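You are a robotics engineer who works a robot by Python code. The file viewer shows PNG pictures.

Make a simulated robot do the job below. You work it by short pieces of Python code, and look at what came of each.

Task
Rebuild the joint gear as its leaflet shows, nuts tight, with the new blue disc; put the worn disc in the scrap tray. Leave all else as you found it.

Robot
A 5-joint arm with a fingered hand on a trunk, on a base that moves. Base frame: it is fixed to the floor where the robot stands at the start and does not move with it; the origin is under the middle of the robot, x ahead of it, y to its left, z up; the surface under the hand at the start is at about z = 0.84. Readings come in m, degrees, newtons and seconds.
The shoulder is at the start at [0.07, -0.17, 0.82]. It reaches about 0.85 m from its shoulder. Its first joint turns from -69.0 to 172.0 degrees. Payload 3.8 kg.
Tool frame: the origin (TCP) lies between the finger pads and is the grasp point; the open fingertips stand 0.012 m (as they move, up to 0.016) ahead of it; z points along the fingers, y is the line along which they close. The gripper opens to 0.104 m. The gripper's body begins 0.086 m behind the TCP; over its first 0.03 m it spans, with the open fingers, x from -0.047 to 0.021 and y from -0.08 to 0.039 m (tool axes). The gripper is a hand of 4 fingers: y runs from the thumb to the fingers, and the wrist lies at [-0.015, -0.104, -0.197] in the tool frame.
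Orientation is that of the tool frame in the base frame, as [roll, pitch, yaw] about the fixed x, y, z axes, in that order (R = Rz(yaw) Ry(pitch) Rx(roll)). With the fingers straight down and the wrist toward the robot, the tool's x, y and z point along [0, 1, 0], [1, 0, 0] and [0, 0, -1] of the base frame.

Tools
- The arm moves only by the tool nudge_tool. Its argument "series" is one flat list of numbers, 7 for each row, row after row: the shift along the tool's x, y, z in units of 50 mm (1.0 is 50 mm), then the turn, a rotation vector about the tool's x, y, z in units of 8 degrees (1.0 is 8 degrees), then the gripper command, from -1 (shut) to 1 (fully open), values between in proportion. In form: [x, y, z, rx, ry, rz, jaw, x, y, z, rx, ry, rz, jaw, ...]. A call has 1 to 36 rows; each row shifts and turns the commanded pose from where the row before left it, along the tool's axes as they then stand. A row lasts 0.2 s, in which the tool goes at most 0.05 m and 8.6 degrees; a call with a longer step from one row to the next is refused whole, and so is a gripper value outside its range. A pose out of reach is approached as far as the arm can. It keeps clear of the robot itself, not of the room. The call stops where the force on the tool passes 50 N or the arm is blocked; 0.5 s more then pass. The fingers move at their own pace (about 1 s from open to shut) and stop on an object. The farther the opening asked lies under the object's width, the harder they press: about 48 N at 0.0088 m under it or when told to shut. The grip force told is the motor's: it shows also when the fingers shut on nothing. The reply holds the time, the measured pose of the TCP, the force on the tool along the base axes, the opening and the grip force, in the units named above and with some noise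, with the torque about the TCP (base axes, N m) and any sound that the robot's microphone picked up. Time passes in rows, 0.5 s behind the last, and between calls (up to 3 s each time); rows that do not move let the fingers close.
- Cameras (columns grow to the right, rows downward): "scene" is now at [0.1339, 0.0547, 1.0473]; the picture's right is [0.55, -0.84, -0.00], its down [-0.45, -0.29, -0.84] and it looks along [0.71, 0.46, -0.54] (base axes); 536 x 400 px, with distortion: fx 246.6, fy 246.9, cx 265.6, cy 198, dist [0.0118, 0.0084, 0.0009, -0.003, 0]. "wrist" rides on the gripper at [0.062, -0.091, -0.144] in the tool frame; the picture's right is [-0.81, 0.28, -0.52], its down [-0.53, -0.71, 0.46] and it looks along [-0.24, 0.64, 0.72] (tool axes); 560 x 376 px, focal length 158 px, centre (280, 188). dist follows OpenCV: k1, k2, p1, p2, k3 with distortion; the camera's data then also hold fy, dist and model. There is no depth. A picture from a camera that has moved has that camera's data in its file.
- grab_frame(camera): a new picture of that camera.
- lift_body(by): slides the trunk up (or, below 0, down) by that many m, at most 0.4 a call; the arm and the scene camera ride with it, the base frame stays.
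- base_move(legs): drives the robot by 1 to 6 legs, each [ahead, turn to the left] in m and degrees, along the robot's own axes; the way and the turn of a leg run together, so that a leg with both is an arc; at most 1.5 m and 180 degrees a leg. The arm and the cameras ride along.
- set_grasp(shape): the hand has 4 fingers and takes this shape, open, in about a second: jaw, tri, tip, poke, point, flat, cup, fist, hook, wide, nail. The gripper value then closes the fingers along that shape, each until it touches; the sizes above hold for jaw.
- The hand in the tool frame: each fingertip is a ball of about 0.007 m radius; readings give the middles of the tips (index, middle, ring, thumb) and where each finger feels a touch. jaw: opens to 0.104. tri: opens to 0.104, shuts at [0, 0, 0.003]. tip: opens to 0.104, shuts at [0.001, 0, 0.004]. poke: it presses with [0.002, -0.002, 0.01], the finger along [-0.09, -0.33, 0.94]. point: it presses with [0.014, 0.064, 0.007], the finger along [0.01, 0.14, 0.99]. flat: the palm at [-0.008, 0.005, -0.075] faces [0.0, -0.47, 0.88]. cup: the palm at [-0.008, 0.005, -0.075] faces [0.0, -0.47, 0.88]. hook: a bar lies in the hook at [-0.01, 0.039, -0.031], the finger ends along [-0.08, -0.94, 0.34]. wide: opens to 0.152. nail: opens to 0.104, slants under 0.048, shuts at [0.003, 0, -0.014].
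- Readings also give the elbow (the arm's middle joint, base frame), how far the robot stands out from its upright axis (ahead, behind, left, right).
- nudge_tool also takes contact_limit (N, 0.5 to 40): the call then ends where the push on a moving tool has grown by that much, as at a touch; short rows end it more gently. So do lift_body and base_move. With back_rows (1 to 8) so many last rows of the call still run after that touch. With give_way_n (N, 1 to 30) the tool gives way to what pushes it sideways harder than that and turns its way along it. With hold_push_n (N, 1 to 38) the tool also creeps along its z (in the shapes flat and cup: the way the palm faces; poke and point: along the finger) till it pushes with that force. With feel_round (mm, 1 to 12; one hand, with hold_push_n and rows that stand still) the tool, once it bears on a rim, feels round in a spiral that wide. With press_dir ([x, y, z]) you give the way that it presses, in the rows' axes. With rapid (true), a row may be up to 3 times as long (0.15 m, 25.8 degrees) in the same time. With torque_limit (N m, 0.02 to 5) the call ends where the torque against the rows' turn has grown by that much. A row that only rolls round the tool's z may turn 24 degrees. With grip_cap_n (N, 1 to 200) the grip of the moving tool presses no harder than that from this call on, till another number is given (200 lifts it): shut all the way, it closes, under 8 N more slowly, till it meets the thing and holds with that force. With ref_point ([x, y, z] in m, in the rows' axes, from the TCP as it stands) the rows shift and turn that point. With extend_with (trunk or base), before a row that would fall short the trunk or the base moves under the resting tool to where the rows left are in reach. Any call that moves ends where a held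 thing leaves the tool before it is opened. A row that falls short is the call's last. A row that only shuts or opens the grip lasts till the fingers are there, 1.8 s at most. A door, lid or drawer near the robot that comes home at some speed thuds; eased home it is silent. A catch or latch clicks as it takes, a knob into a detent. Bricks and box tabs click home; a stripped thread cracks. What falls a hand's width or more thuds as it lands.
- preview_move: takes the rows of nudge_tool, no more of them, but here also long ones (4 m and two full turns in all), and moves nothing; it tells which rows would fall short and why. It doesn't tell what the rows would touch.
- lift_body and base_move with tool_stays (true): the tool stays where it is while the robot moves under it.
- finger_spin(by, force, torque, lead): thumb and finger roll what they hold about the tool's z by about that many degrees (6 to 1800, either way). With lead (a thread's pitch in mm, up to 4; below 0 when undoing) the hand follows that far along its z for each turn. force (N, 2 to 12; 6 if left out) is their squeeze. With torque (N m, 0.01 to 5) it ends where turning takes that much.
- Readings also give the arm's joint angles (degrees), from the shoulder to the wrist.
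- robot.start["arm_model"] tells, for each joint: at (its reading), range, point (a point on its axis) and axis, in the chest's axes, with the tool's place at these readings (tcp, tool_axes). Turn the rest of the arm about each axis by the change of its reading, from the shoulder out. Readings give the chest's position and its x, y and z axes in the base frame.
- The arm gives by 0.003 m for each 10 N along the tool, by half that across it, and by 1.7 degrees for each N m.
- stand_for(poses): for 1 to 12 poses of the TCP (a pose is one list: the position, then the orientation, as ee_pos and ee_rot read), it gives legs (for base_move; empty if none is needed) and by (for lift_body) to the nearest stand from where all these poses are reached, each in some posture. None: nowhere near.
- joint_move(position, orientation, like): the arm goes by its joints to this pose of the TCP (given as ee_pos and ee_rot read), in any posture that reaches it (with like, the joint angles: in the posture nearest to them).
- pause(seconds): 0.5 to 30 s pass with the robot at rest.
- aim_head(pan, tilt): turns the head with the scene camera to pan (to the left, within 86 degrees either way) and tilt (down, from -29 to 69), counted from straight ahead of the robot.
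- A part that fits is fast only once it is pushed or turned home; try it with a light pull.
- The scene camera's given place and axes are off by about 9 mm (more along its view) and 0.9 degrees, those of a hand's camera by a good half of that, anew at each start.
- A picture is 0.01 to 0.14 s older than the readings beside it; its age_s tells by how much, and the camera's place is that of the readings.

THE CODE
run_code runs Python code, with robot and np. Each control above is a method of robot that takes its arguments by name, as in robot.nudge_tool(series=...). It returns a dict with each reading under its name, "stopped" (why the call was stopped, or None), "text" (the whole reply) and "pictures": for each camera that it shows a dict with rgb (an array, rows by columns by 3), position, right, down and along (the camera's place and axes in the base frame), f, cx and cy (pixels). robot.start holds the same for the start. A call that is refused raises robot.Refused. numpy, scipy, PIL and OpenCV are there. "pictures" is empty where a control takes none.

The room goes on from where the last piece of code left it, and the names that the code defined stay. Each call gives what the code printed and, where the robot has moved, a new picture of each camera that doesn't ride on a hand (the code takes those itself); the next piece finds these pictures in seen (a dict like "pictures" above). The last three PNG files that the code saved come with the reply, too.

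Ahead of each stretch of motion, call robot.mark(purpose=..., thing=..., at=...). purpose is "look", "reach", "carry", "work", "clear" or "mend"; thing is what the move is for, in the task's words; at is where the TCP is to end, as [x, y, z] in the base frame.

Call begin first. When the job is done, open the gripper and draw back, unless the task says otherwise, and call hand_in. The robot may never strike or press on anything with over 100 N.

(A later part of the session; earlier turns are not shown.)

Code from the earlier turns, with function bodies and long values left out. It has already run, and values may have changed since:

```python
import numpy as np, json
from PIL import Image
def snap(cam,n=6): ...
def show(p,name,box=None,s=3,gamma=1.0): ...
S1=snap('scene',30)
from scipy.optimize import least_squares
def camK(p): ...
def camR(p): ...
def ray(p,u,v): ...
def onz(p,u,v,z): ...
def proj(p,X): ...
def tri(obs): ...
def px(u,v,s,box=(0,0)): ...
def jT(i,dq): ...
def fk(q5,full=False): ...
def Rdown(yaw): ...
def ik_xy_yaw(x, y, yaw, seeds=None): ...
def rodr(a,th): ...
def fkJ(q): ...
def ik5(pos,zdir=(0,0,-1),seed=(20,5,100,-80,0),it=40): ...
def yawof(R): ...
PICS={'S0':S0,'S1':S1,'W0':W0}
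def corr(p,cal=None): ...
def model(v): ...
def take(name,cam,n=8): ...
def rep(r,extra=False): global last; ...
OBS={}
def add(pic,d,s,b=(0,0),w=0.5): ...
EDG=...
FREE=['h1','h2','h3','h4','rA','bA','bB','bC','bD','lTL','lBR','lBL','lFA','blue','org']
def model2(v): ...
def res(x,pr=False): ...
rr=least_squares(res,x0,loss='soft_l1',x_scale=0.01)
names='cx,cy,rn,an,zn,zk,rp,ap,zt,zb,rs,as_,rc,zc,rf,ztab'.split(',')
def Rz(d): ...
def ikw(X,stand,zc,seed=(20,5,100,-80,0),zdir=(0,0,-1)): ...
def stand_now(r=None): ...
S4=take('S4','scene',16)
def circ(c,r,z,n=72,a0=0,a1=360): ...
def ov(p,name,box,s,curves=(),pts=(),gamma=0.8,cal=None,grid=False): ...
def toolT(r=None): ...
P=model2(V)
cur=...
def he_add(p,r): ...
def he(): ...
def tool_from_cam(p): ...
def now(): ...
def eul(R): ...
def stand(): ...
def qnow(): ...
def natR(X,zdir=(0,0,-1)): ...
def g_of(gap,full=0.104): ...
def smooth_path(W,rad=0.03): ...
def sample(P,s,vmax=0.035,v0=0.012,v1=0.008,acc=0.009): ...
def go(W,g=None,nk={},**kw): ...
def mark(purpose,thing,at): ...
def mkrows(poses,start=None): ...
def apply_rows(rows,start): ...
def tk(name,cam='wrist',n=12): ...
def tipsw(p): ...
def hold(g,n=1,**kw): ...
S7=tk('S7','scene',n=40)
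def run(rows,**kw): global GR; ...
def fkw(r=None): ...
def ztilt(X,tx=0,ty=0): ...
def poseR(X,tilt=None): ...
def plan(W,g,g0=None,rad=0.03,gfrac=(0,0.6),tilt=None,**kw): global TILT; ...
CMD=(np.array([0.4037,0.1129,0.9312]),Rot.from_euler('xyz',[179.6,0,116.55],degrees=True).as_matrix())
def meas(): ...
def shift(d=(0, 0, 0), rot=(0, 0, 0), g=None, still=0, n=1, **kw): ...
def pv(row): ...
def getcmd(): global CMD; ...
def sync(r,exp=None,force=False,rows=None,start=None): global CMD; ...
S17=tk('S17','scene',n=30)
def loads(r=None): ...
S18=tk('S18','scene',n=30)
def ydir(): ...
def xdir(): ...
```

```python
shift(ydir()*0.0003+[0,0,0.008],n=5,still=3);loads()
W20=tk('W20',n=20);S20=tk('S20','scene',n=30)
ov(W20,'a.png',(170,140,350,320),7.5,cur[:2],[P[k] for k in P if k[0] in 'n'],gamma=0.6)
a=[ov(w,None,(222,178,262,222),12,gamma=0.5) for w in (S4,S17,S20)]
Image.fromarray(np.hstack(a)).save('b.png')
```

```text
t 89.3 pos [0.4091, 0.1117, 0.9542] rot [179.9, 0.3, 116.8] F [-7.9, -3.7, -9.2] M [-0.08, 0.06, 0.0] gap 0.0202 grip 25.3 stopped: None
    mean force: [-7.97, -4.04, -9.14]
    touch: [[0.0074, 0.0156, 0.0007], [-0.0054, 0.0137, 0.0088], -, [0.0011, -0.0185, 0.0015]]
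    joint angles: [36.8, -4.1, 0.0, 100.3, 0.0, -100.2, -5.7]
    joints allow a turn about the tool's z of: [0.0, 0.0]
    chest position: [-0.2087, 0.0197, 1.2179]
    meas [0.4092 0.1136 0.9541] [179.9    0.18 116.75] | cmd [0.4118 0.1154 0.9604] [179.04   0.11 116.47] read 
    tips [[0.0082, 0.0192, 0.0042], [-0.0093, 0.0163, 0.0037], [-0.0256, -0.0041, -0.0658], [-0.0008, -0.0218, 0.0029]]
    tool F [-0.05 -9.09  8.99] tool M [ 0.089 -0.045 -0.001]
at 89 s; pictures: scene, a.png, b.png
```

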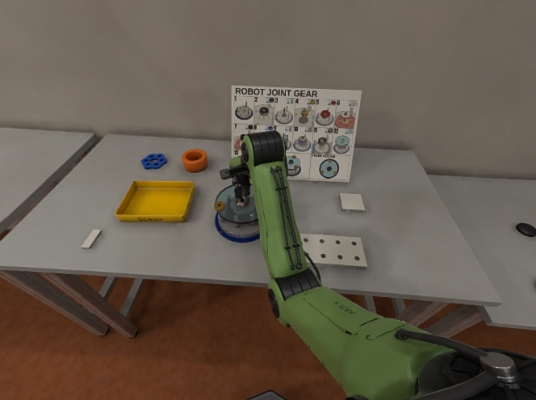

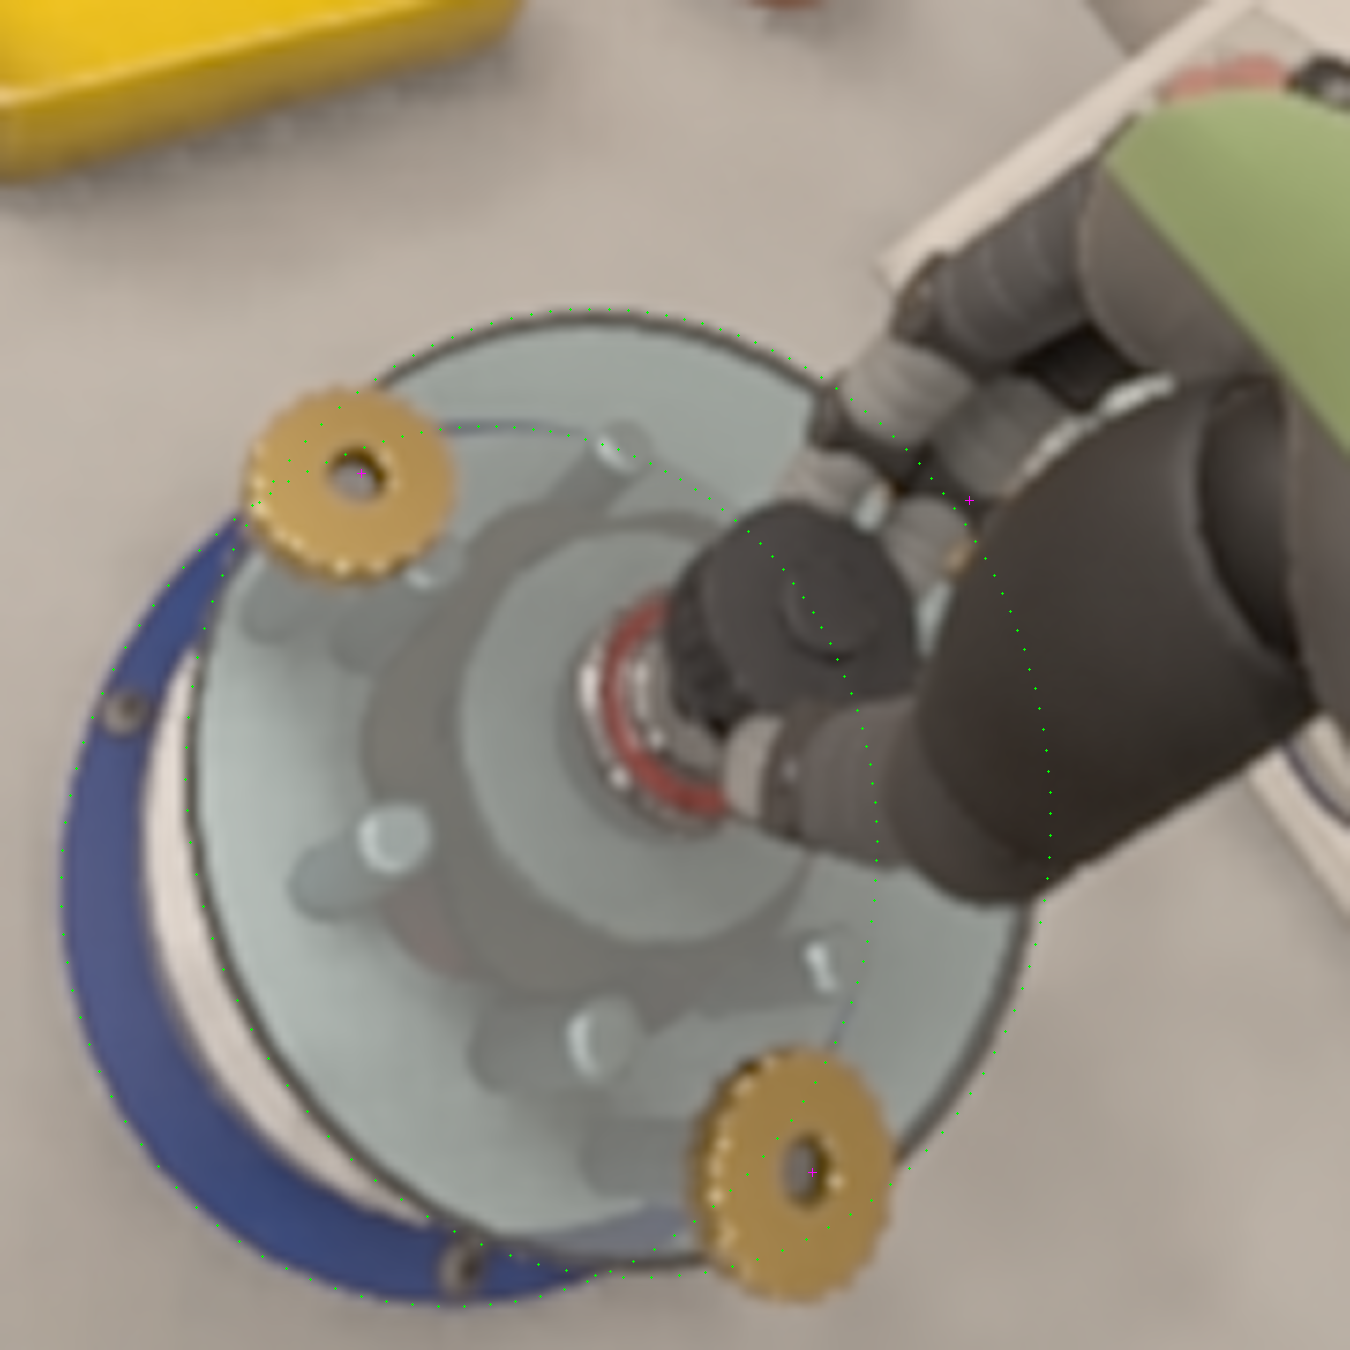

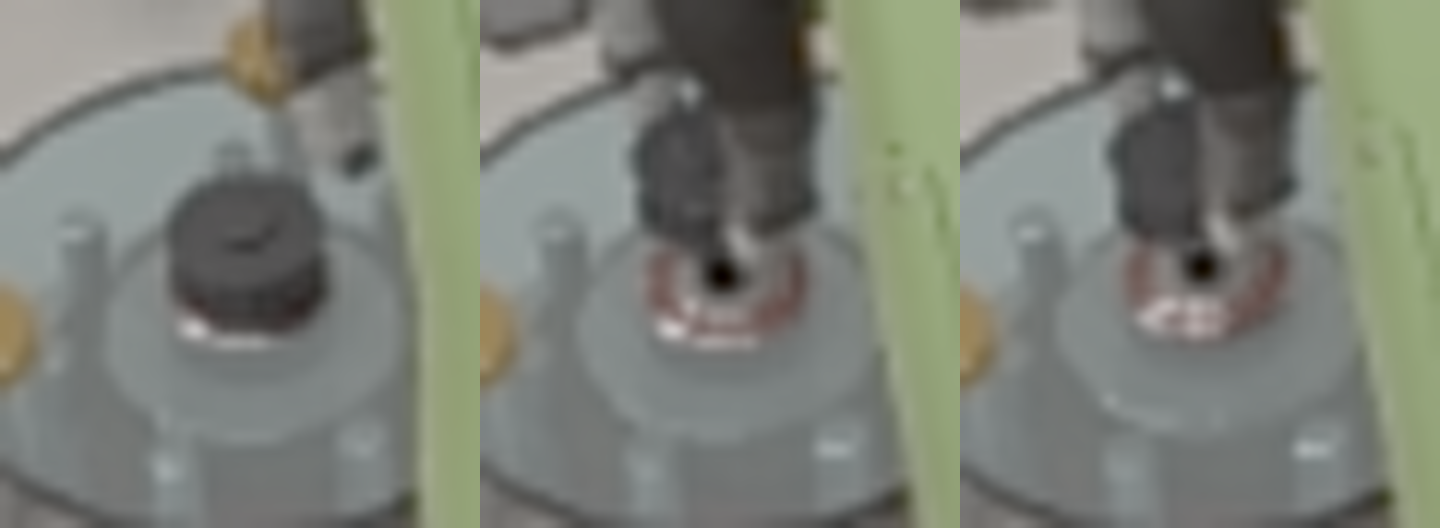

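```python
shift([0,0,0.006],n=5,still=3);loads()
W21=tk('W21',n=20);S21=tk('S21','scene',n=30)
ov(W21,'a.png',(170,140,350,320),7.5,cur[:2],[P[k] for k in P if k[0] in 'n'],gamma=0.6)
a=[ov(w,None,(222,178,262,222),12,gamma=0.5) for w in (S18,S20,S21)]
Image.fromarray(np.hstack(a)).save('b.png')
```

```text
t 91.0 pos [0.41, 0.1142, 0.9645] rot [179.8, 0.2, 116.7] F [-4.8, -3.0, -4.0] M [-0.18, 0.25, 0.01] gap 0.0201 grip 25.3 stopped: None
    mean force: [-5.42, -3.53, -3.69]
    touch: [[0.0085, 0.0174, 0.0014], [-0.0057, 0.0123, 0.0031], -, [0.0, -0.0166, 0.0028]]
    joint angles: [38.0, -4.0, 0.0, 100.3, 0.0, -101.4, -5.6]
    joints allow a turn about the tool's z of: [0.0, 0.0]
    chest position: [-0.209, 0.0197, 1.2179]
    meas [0.4105 0.114  0.9645] [179.87   0.17 116.68] | cmd [0.4118 0.1154 0.9664] [179.04   0.11 116.47] kept 
    tips [[0.0082, 0.0192, 0.0042], [-0.0085, 0.0156, 0.0025], [-0.0256, -0.0041, -0.0658], [-0.0008, -0.0205, 0.0033]]
    tool F [-0.74 -6.49  3.58] tool M [ 0.304 -0.049 -0.011]
at 91 s; pictures: scene, a.png, b.png
```

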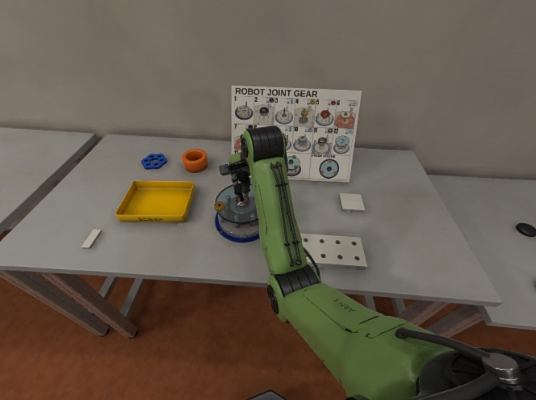

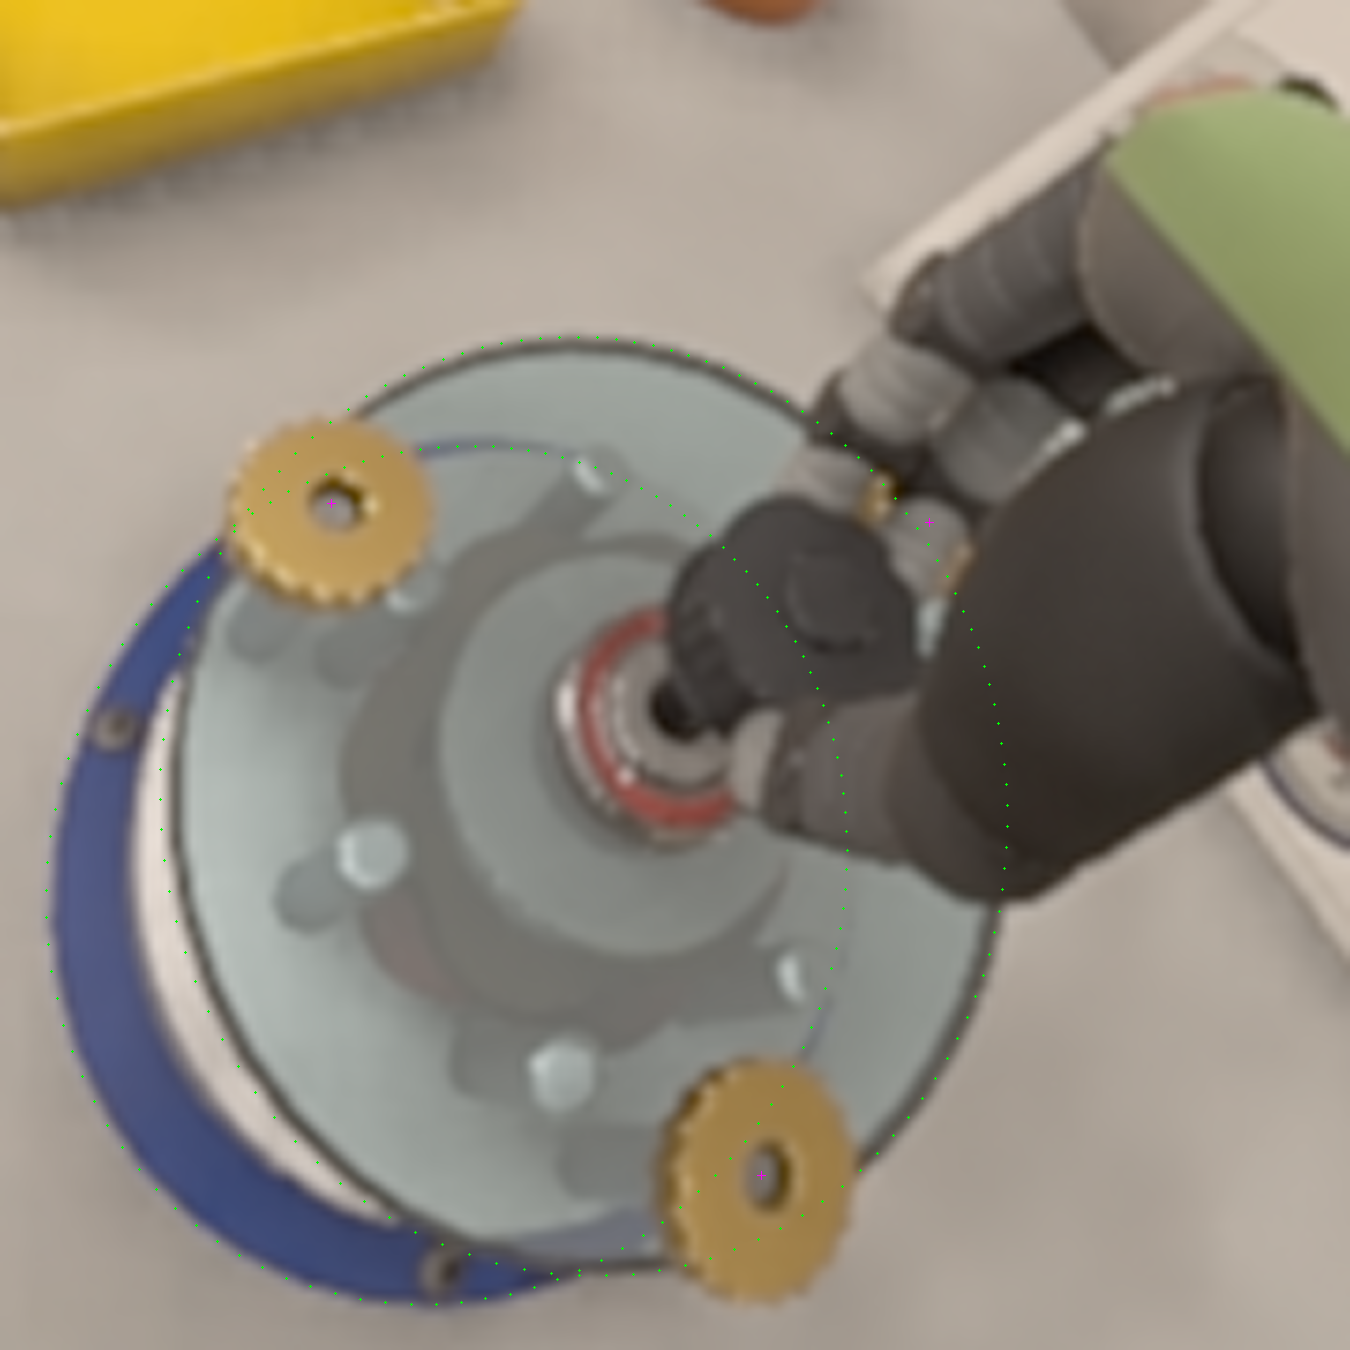

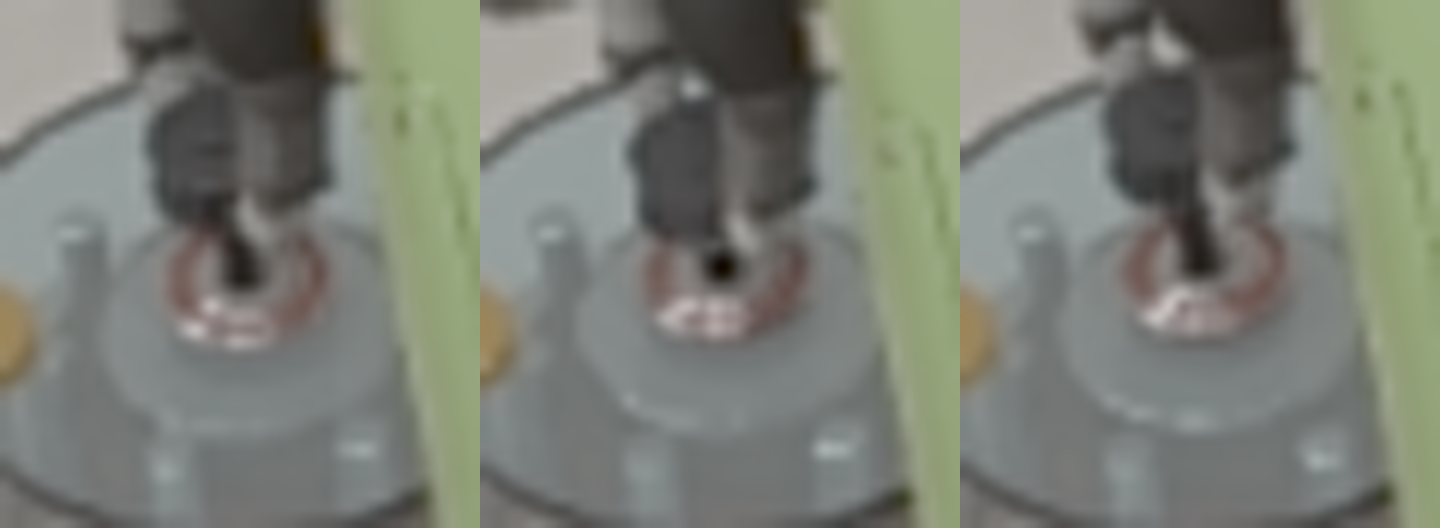

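```python
mark('carry','knob with its shaft',[0.318,-0.069,0.925])
X=np.array([0.4026,0.1123,0.967]);TILT=[-1.8,0]
run(mkrows([(CMD[0]+(X-CMD[0])*t,poseR(X,[-0.96-0.84*t,0]),-1) for t in (0.33,0.67,1)])+[0,0,0,0,0,0,-1]*4,grip_cap_n=14);loads()
W22=tk('W22',n=20);S22=tk('S22','scene',n=30)
ov(W22,'a.png',(170,140,350,320),7.5,cur[:2],[P[k] for k in P if k[0] in 'n'],gamma=0.6)
a=[ov(w,None,(222,178,262,222),12,gamma=0.5) for w in (S7,S21,S22)]
Image.fromarray(np.hstack(a)).save('b.png')
show(S1,'c.png',box=(285,300,420,400),s=9,gamma=0.8)
```

```text
t 92.5 pos [0.4033, 0.1122, 0.9662] rot [178.2, 0.2, 116.8] F [0.9, -0.4, -0.6] M [-0.04, -0.07, -0.01] gap 0.0229 grip 13.9 stopped: None
    mean force: [0.92, -0.45, -1.17]
    touch: [[0.0096, 0.0174, 0.0022], [-0.0055, 0.0151, 0.0065], -, [0.0012, -0.0159, 0.002]]
    joint angles: [36.4, -4.2, 0.0, 103.6, 0.0, -101.6, -5.7]
    joints allow a turn about the tool's z of: [0.0, 0.0]
    chest position: [-0.2079, 0.0201, 1.219]
    meas [0.4031 0.1124 0.9666] [178.33   0.17 116.71] | cmd [0.4026 0.1123 0.967 ] [178.2   -0.01 116.51] kept 
    tips [[0.0092, 0.0199, 0.004], [-0.0093, 0.0173, 0.0027], [-0.0256, -0.0041, -0.0658], [0.0001, -0.0197, 0.003]]
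    tool F [-0.81  0.59  1.19] tool M [-0.045 -0.067  0.008]
at 93 s; pictures: scene, a.png, b.png, c.png
```

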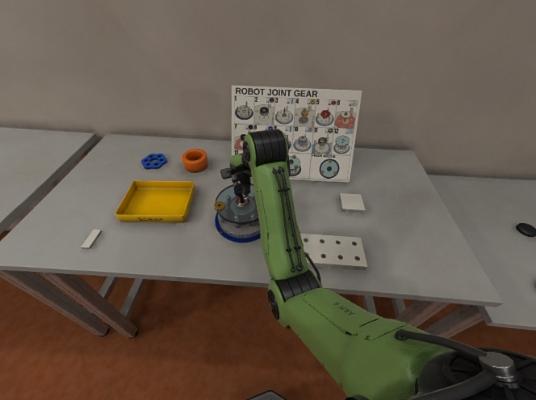

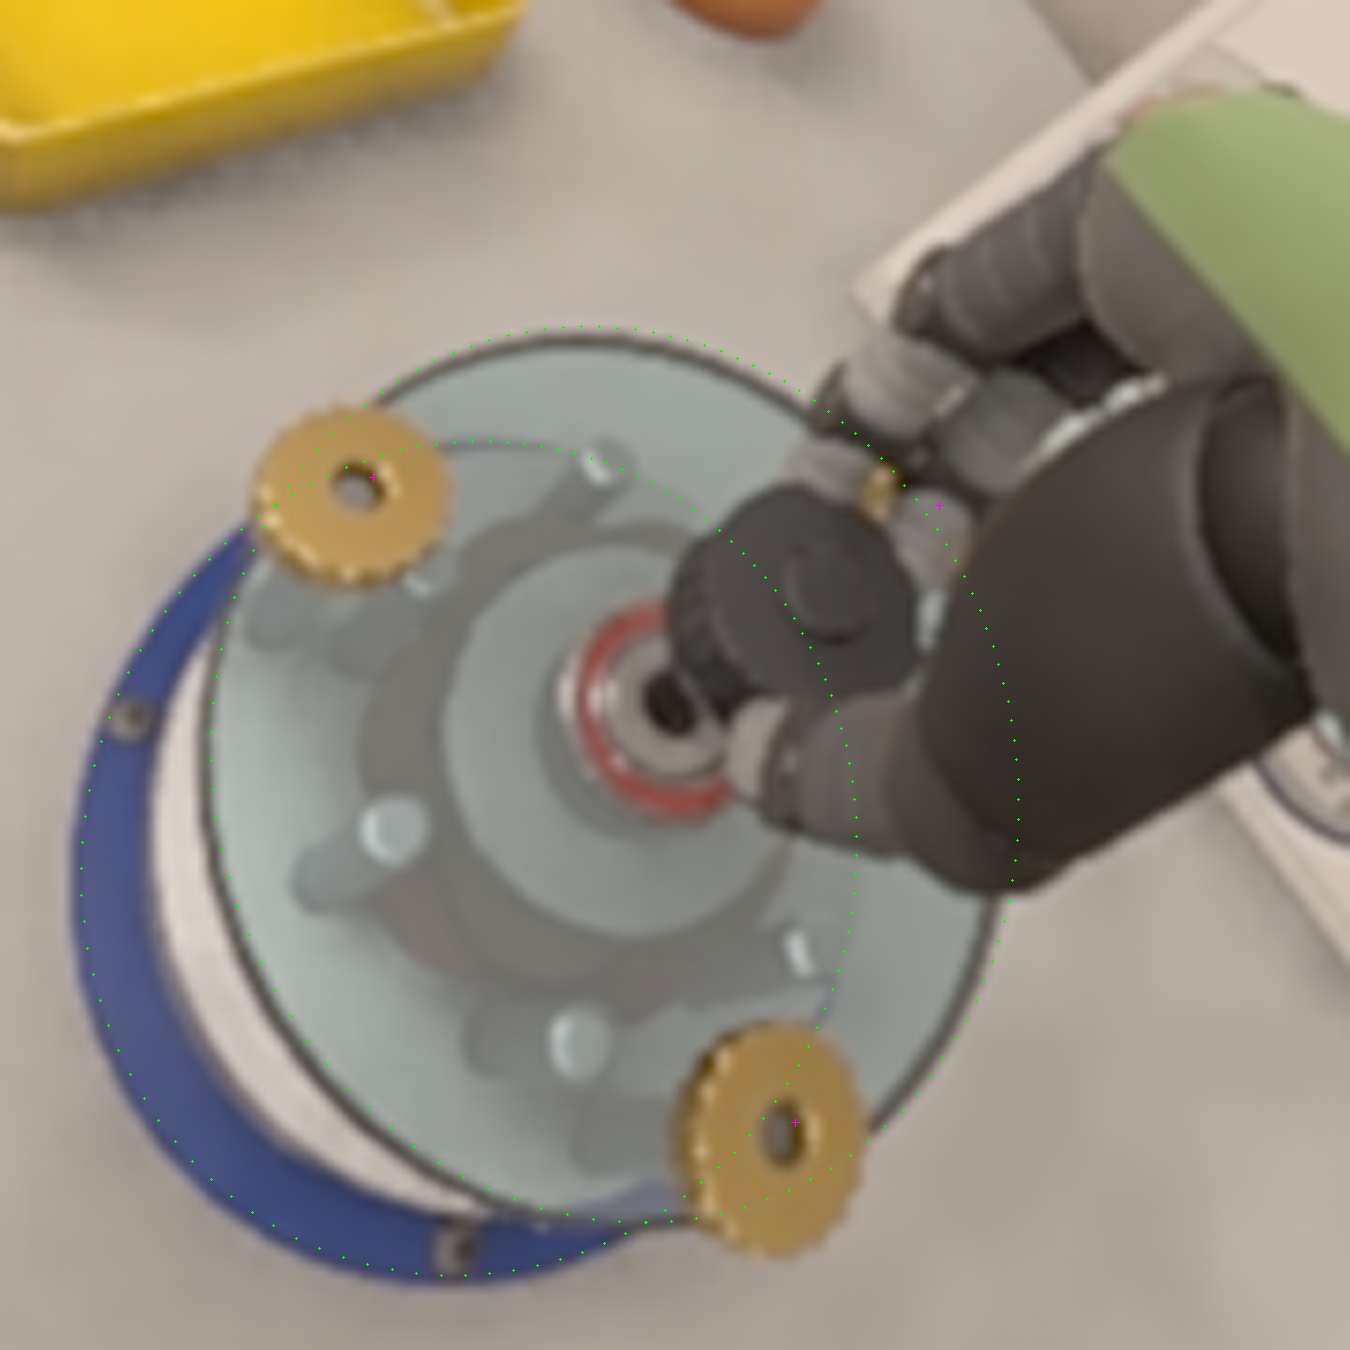

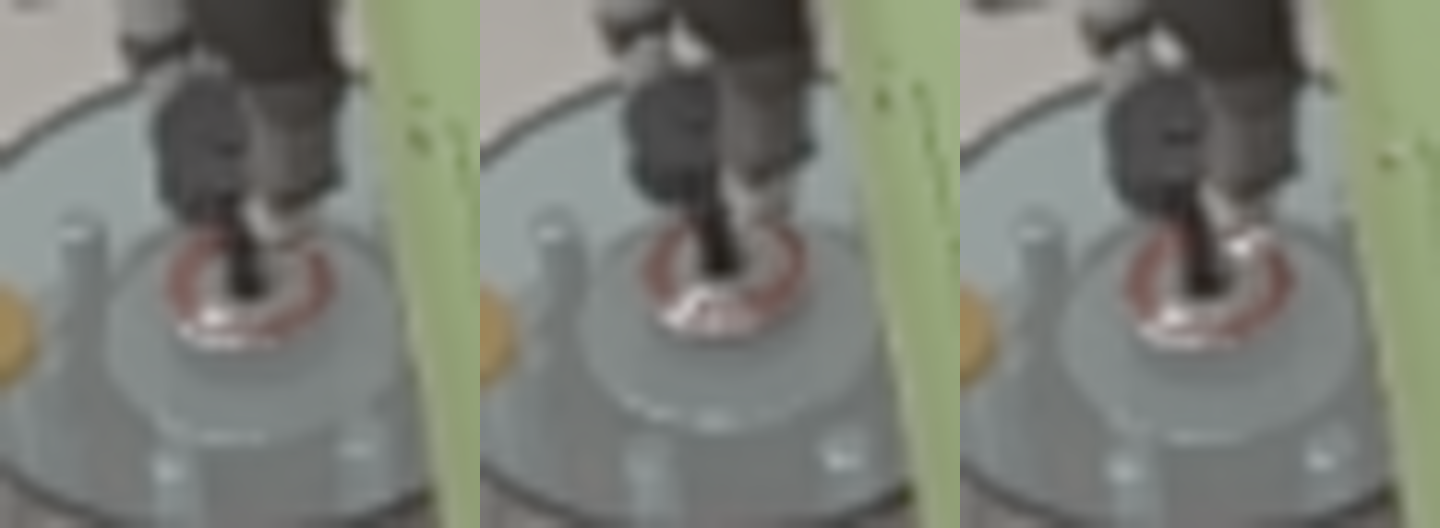

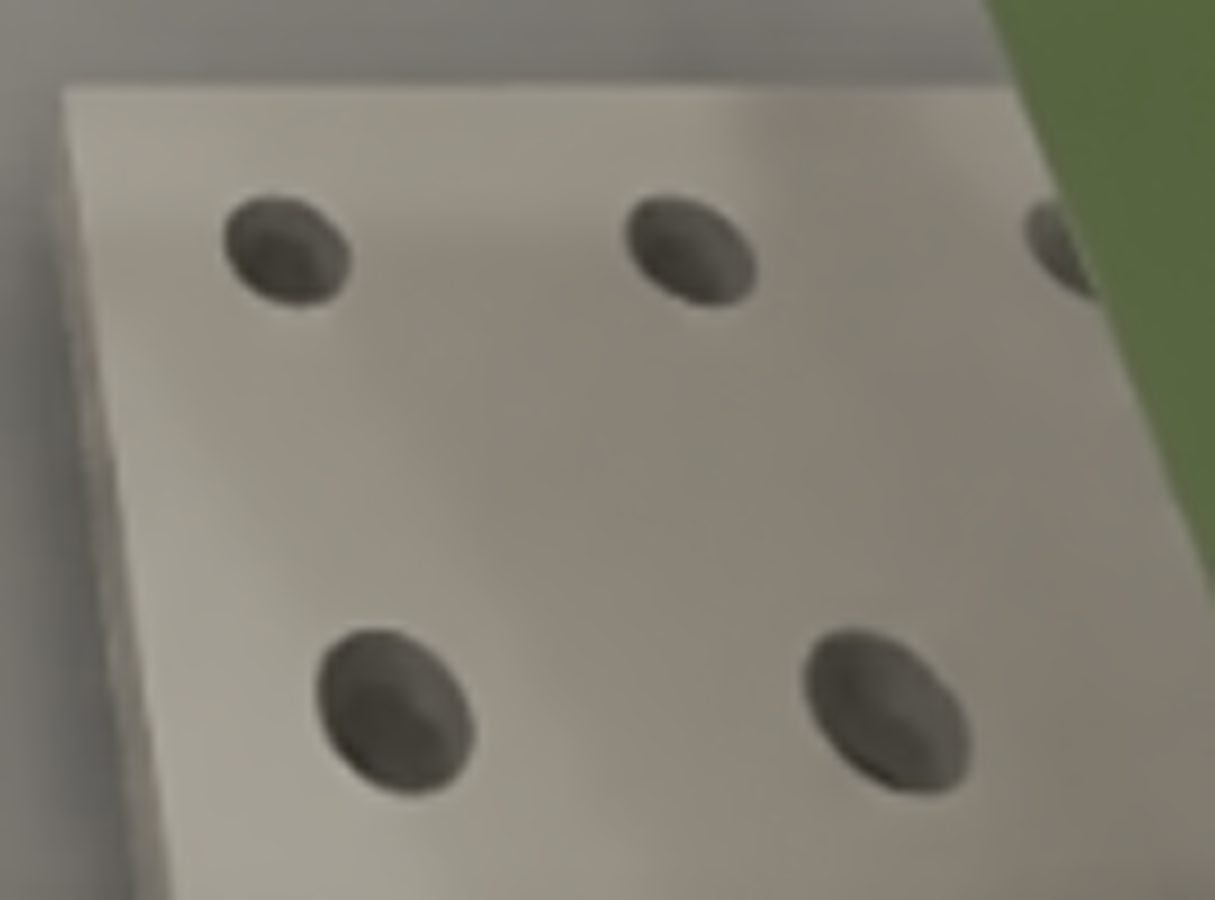

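```python
shift(-xdir()*0.001+ydir()*0.0005)
r=rep(robot.lift_body(by=0.075,contact_limit=8));sync(r);loads()
W23=tk('W23',n=30);S23=tk('S23','scene',n=40)
ov(W23,'a.png',(170,140,350,320),7.5,cur[:2],[P[k] for k in P if k[0] in 'n'],gamma=0.6)
ov(S23,'b.png',(205,165,295,275),11,gamma=0.6)
```

```text
t 93.1 pos [0.4036, 0.1119, 0.9658] rot [178.3, 0.2, 116.7] F [-0.4, 0.7, -1.3] M [-0.05, 0.0, -0.02] gap 0.0229 grip 14.1 stopped: None
    touch: [[0.0094, 0.0172, 0.0019], [-0.0063, 0.0158, 0.006], -, [0.0013, -0.0163, 0.002]]
    joint angles: [36.4, -4.1, 0.0, 103.5, 0.0, -101.5, -5.7]
    joints allow a turn about the tool's z of: [0.0, 0.0]
    chest position: [-0.2081, 0.0201, 1.219]
    meas [0.4034 0.1119 0.9662] [178.38   0.21 116.64] | cmd [0.4035 0.1116 0.967 ] [178.2   -0.01 116.51] kept 
    tips [[0.0092, 0.0199, 0.004], [-0.0093, 0.0173, 0.0027], [-0.0256, -0.0041, -0.0658], [0.0001, -0.0197, 0.003]]
t 98.6 pos [0.4033, 0.1124, 1.041] rot [178.3, 0.2, 116.7] F [0.4, -0.6, -1.5] M [-0.03, 0.02, -0.01] gap 0.0222 grip 13.6 stopped: None
    touch: [[0.0078, 0.0184, 0.0015], [-0.0044, 0.0147, 0.0049], -, [0.0011, -0.0152, 0.0019]]
    joint angles: [36.3, -4.2, 0.0, 103.5, 0.0, -101.5, -5.7]
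    chest position: [-0.209, 0.0202, 1.293]
    meas [0.4033 0.1125 1.0408] [178.4    0.18 116.69] | cmd [0.4031 0.1119 1.0421] [178.21   0.05 116.45] read 
    tips [[0.0083, 0.0207, 0.0042], [-0.008, 0.0169, 0.0037], [-0.0256, -0.0041, -0.0658], [0.0001, -0.0197, 0.003]]
    tool F [-0.71  0.04  1.5 ] tool M [ 0.031 -0.018  0.009]
at 99 s; pictures: scene, a.png, b.png
```

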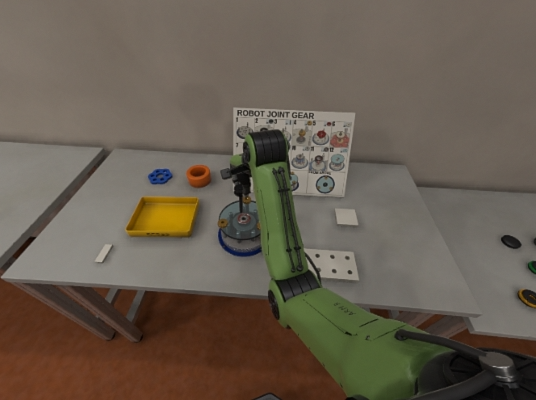

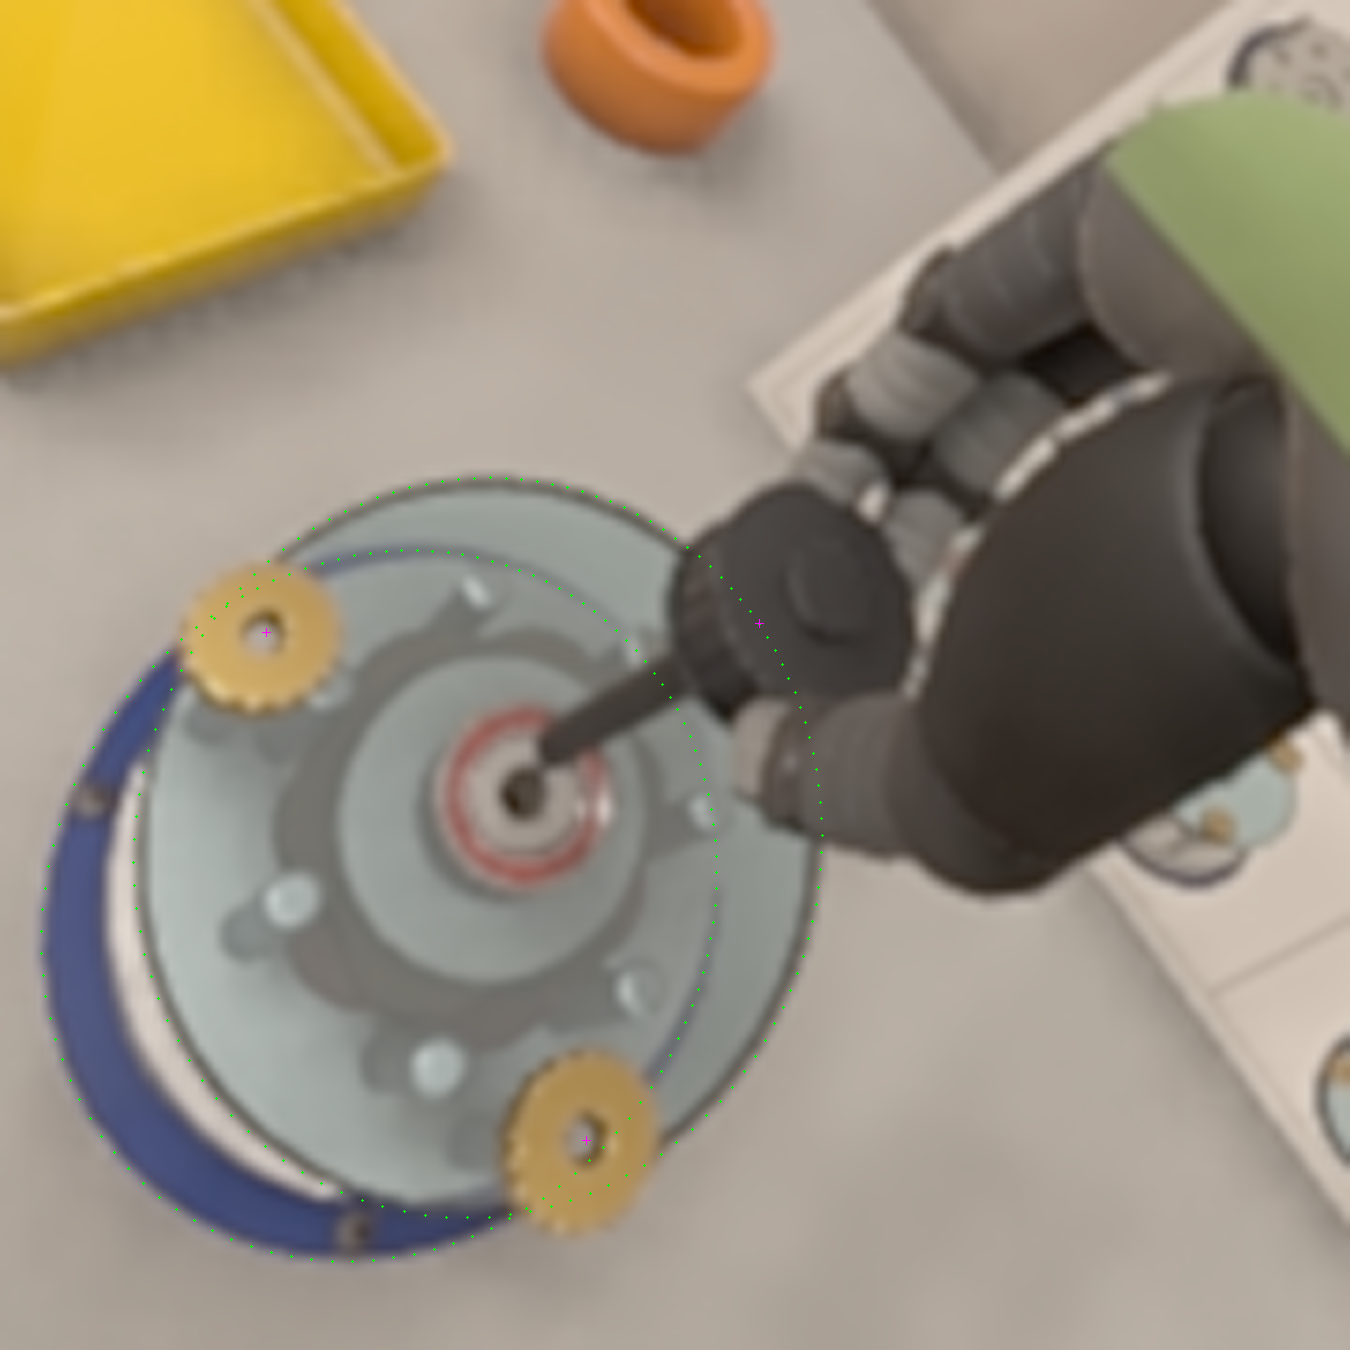

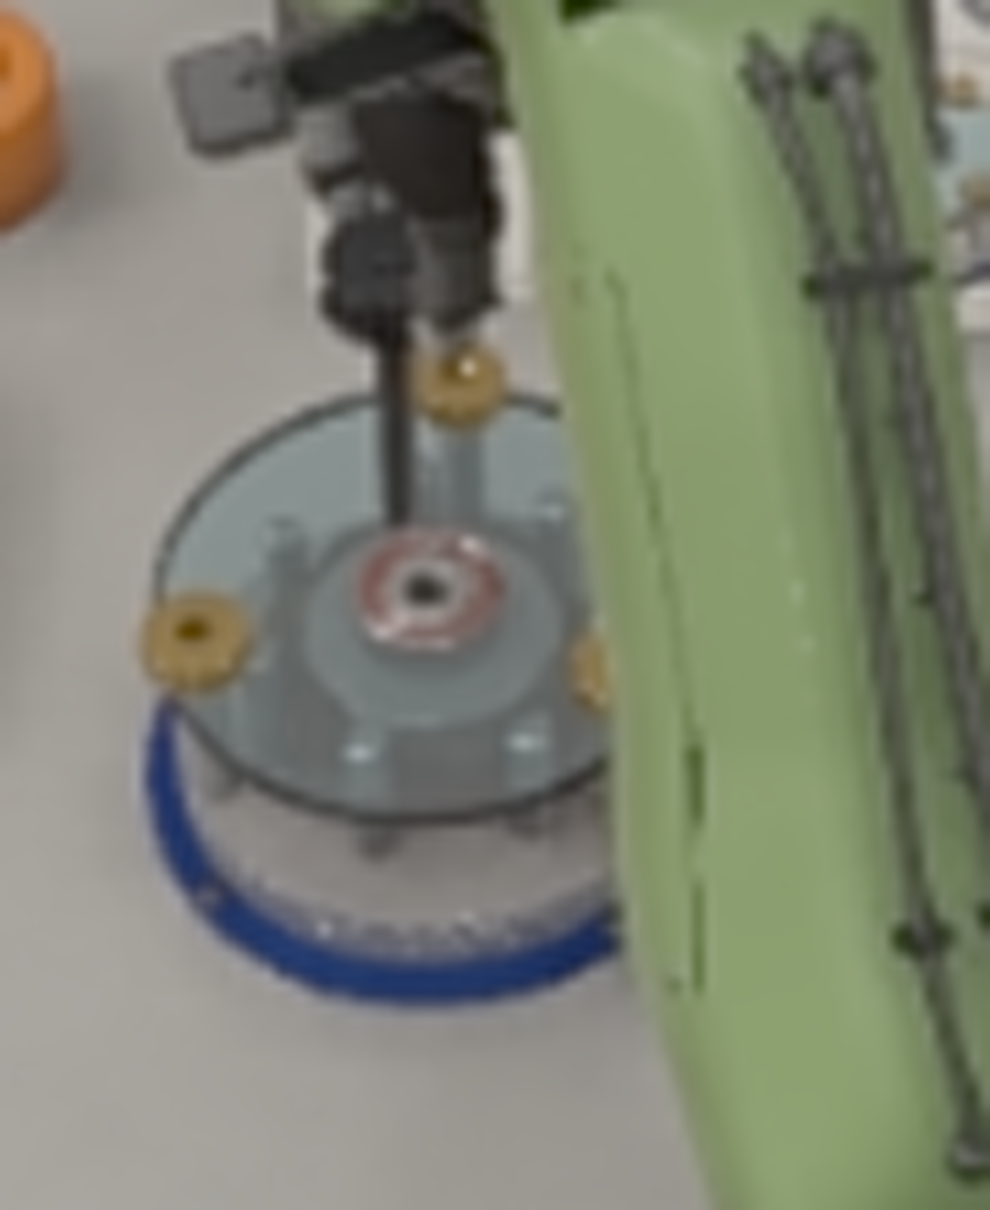

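```python
add('W4',dict(n0=(976,471),n1=(363,476),s0=(148,684),s1=(473,1222),t3=(400,812),t4=(593,996),k=(737,655)),9,(170,165),w=0.4)
add('W5',dict(n1=(388,453),n2=(824,1120),s0=(157,688),s1=(488,1226),t3=(425,800),t4=(630,995),t1=(638,435),k=(766,643)),7.5,(170,140),w=0.4)
add('W23',dict(n1=(266,632),n2=(587,1139),s0=(92,798),s1=(354,1232),t3=(292,898),t4=(440,1066)),7.5,(170,140),w=0.4)
add('W3',dict(h1=(468,807),h2=(537,891),h3=(378,937),h4=(450,1023),rA=(476,706),bA=(921,562),bD=(838,706),bC=(935,823),n0=(502,173),n1=(220,255),n2=(407,480)),9,(180,240),w=0.4)
add('S3',dict(n0=(365,105),n1=(130,316),n2=(513,341),h1=(909,631),h2=(1053,640),h3=(914,761),h4=(1066,773),rA=(837,566)),9,(205,170),w=0.3)
add('S3',dict(blue=(462,481),org=(584,465),lTL=(696,256),lBL=(696,527)),3,w=0.6)
add('W3',dict(blue=(524,451),org=(576,505),lTL=(709,486),lBL=(597,580),lBR=(738,740)),2.5,w=0.6)
add('W4',dict(blue=(583,255),org=(665,328),lTL=(940,268),lBL=(689,464),lBR=(930,795),lFA=(922,715),bA=(886,823),rA=(648,892)),2.5,w=0.6)
PN=list(OBS);nF=3*len(FREE)
def res(x,pr=False):
    v=x[:16];cal={'scene':x[16:22],'wrist':x[22:28]};P=model2(v);r=[]
    F=x[28:28+nF].reshape(-1,3);P.update(dict(zip(FREE,F)))
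    D=x[28+nF:].reshape(-1,6)
    for i,pn in enumerate(PN):
        cm=PICS[pn]['cam'];c=corr(PICS[pn],{cm:cal[cm]+D[i]});o=OBS[pn]
        ks=list(o);e=(proj(c,[P[k] for k in ks])-np.array([o[k][:2] for k in ks]))
        if pr: print(pn,np.round(np.abs(e).max(),1),np.round(e.std(),2),np.round(D[i]*1000,1))
        r+=list((e/np.array([o[k][2] for k in ks])[:,None]).ravel())
        if pn in EDG:
            for u,w in EDG[pn]['rim']: r.append((np.linalg.norm(onz(c,u,w,v[13])[:2]-v[:2])-v[12])/0.0015)
            for u,w in EDG[pn]['fl']: r.append((np.linalg.norm(onz(c,u,w,v[15])[:2]-v[:2])-v[14])/0.0015)
    r+=list(x[16:19]/0.006)+list(x[19:22]/0.01)+list(x[22:25]/0.0035)+list(x[25:28]/0.006)+list((D/[.0007,.0007,.0007,.0015,.0015,.0015]).ravel())+[(v[5]-0.9378)/0.0006,(v[0]-0.4023)/0.0007,(v[1]-0.1122)/0.0007]
    return np.array(r)
x0=np.r_[rr.x[:28+nF],np.zeros(6*len(PN))]
rr2=least_squares(res,x0,loss='soft_l1',x_scale=0.01)
sd=np.sqrt(np.diag(np.linalg.inv(rr2.jac.T@rr2.jac)))
for n,a,s in zip(names,rr2.x,sd):print(n,round(a,4),round(s,4),end=' | ')
print();print(rr2.x[16:22],sd[16:22]);print(rr2.x[22:28],sd[22:28])
FP=dict(zip(FREE,rr2.x[28:28+nF].reshape(-1,3)));print(FP)
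_=res(rr2.x,True)
CAL={'scene':rr2.x[16:22].copy(),'wrist':rr2.x[22:28].copy()};V=rr2.x[:16].copy();P=model2(V);G=V[:2].copy()
cur=[circ(G,V[12],V[13],120),circ(G,V[14],V[15],120)]
X,e=tri([(corr(W23),*px(556,745,7.5,(170,140))),(corr(S23),*px(399,514,11,(205,165)))]);m=meas();print(X,e,m[1].T@(X-m[0]))
X,e=tri([(corr(W23),*px(523,794,7.5,(170,140))),(corr(S23),*px(425,590,11,(205,165)))]);print('hub',X,e)
```

```text
cx 0.4022 0.0006 | cy 0.1121 0.0007 | rn 0.0669 0.0002 | an -2.4745 0.2007 | zn 0.9322 0.0008 | zk 0.9375 0.0007 | rp 0.0498 0.0002 | ap 10.447 0.2358 | zt 0.9096 0.0008 | zb 0.8633 0.001 | rs 0.0819 0.0003 | as_ 132.4261 0.2126 | rc 0.0774 0.0008 | zc 0.917 0.0009 | rf 0.0872 0.0005 | ztab 0.8408 0.0009 | 
[ 0.0006  0.0016 -0.0071  0.0153 -0.0099  0.0109] [0.0011 0.0012 0.0011 0.0021 0.0021 0.0023]
[-0.0006 -0.0037 -0.0026 -0.0015 -0.0062  0.0014] [0.0009 0.001  0.001  0.0021 0.0021 0.0021]
{'h1': array([ 0.3183, -0.0684,  0.8572]), 'h2': array([ 0.3162, -0.1125,  0.8577]), 'h3': array([ 0.2717, -0.0664,  0.8583]), 'h4': array([ 0.2702, -0.1105,  0.8574]), 'rA': array([ 0.3422, -0.0474,  0.8558]), 'bA': array([ 0.5144, -0.1993,  0.8517]), 'bB': array([ 0.5116, -0.2683,  0.8523]), 'bC': array([ 0.4404, -0.2646,  0.8543]), 'bD': array([ 0.4448, -0.1951,  0.8514]), 'lTL': array([0.7413, 0.1701, 1.1039]), 'lBR': array([ 0.5786, -0.2436,  0.8487]), 'lBL': array([0.5917, 0.1738, 0.8452]), 'lFA': array([ 0.602 , -0.1696,  0.8852]), 'blue': array([0.6638, 0.475 , 0.8492]), 'org': array([0.6482, 0.3126, 0.888 ])}
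S0 1.7 0.45 [ 0.2  0.2 -0.1  0.2 -0.4 -0.2]
S1 1.3 0.45 [-0.3 -0.5  0.4 -0.2 -0.2  0.7]
S2 0.8 0.25 [ 0.1  0.2 -0.2  0.   0.1  0. ]
W2 1.1 0.3 [ 0.   0.1  0.2 -0.6  0.   1.1]
W0 1.9 0.74 [-0.2 -0.2 -0.6 -0.1  0.3 -0.1]
W4 4.1 0.83 [ 0.1 -0.2 -0.1  0.3  0.2 -0.3]
W5 0.5 0.22 [-0.2  0.   0.2 -0.  -0.1 -0.2]
W23 2.6 0.81 [ 0.2  0.   0.1 -0.  -0.3  0.3]
W3 0.9 0.32 [ 0.1  0.  -0.1  0.3 -0.4 -0.5]
S3 0.5 0.21 [-0.   0.1 -0.1  0.2  0.4 -0.3]
[0.3969 0.118  0.9532] [array([0.2, 0.1]), array([-0.1,  0. ])] [ 0.0081 -0.0056  0.0875]
hub [0.4006 0.113  0.9173] [array([0., 0.]), array([-0.,  0.])]
at 99 s; pictures: none, as the robot has not moved
```

```python
TIP=np.array([0.0081,-0.0056,0.0875])
def tcp_for(pt,off,tilt):
    X=np.array(pt,float)+[0,0,off[2]]
    for i in range(4):
        R=poseR(X,tilt);X=np.array(pt)-R@off
    return X
H1=np.array([0.3183,-0.0684,0.8575])
X=tcp_for(H1+[0,0,0.012],TIP,[-3,0]);print(X,eul(poseR(X,[-3,0])),ikw(X,*stand())[1])
mark('carry','knob with its shaft',X-[0,0,0.026])
rows=plan([[0.36,0.0,1.035],X+[0,0,0.03],X],-1,tilt=(-3,0),vmax=0.028,rad=0.04)
print(len(rows)//7,np.abs(np.array(rows).reshape(-1,7)).max(0));print(robot.preview_move(series=rows)['text'])
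```

```text
[ 0.3184 -0.0763  0.9572] [177.0034   0.1438  83.1394] [   8.2806   18.8044  127.6028 -103.768    32.0054]
11 [0.4076 0.3419 0.3352 0.0201 0.0287 0.5484 1.    ]
every row is in reach
fingertips at the last pose, as now bent (base frame): [[0.341, -0.071, 0.954], [0.335, -0.087, 0.954], [0.308, -0.101, 1.023], [0.299, -0.074, 0.953]]
at 99 s; pictures: scene
```

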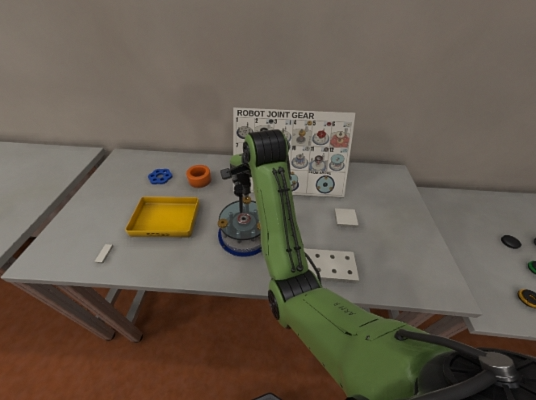

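```python
run(rows);loads()
W24=tk('W24',n=20);S24=tk('S24','scene',n=30)
m=meas();tp=m[0]+m[1]@TIP
cv=[circ(H1,0.0065,H1[2],24),circ(tp,0.005,tp[2],20)]
ov(W24,'a.png',(200,170,330,290),9,cv,[tp,H1,FP['h2'],FP['h3']],gamma=0.7)
ov(S24,'b.png',(275,195,365,290),11,cv,[tp,H1,FP['h2'],FP['h3']],gamma=0.7)
```

```text
t 101.4 pos [0.3191, -0.0766, 0.956] rot [177.2, 0.1, 83.1] F [0.0, 0.5, -0.6] M [0.02, 0.03, 0.0] gap 0.0228 grip 14.2 stopped: None
    touch: [[0.0082, 0.0184, 0.0023], [-0.0058, 0.0156, 0.0046], -, [-0.0007, -0.016, 0.0029]]
    joint angles: [5.9, 19.4, 0.0, 129.0, 0.0, -99.7, 30.9]
    joints allow a turn about the tool's z of: [0.0, 0.0]
    chest position: [-0.2091, 0.0201, 1.293]
    meas [ 0.3189 -0.0768  0.9559] [177.15   0.08  82.98] | cmd [ 0.3184 -0.0763  0.9572] [177.     0.14  83.14] kept 
    tips [[0.0093, 0.0206, 0.004], [-0.0093, 0.0165, 0.0037], [-0.0256, -0.0041, -0.0658], [-0.001, -0.0203, 0.0035]]
    tool F [ 0.5  -0.09  0.59] tool M [0.032 0.016 0.001]
at 101 s; pictures: scene, a.png, b.png
```

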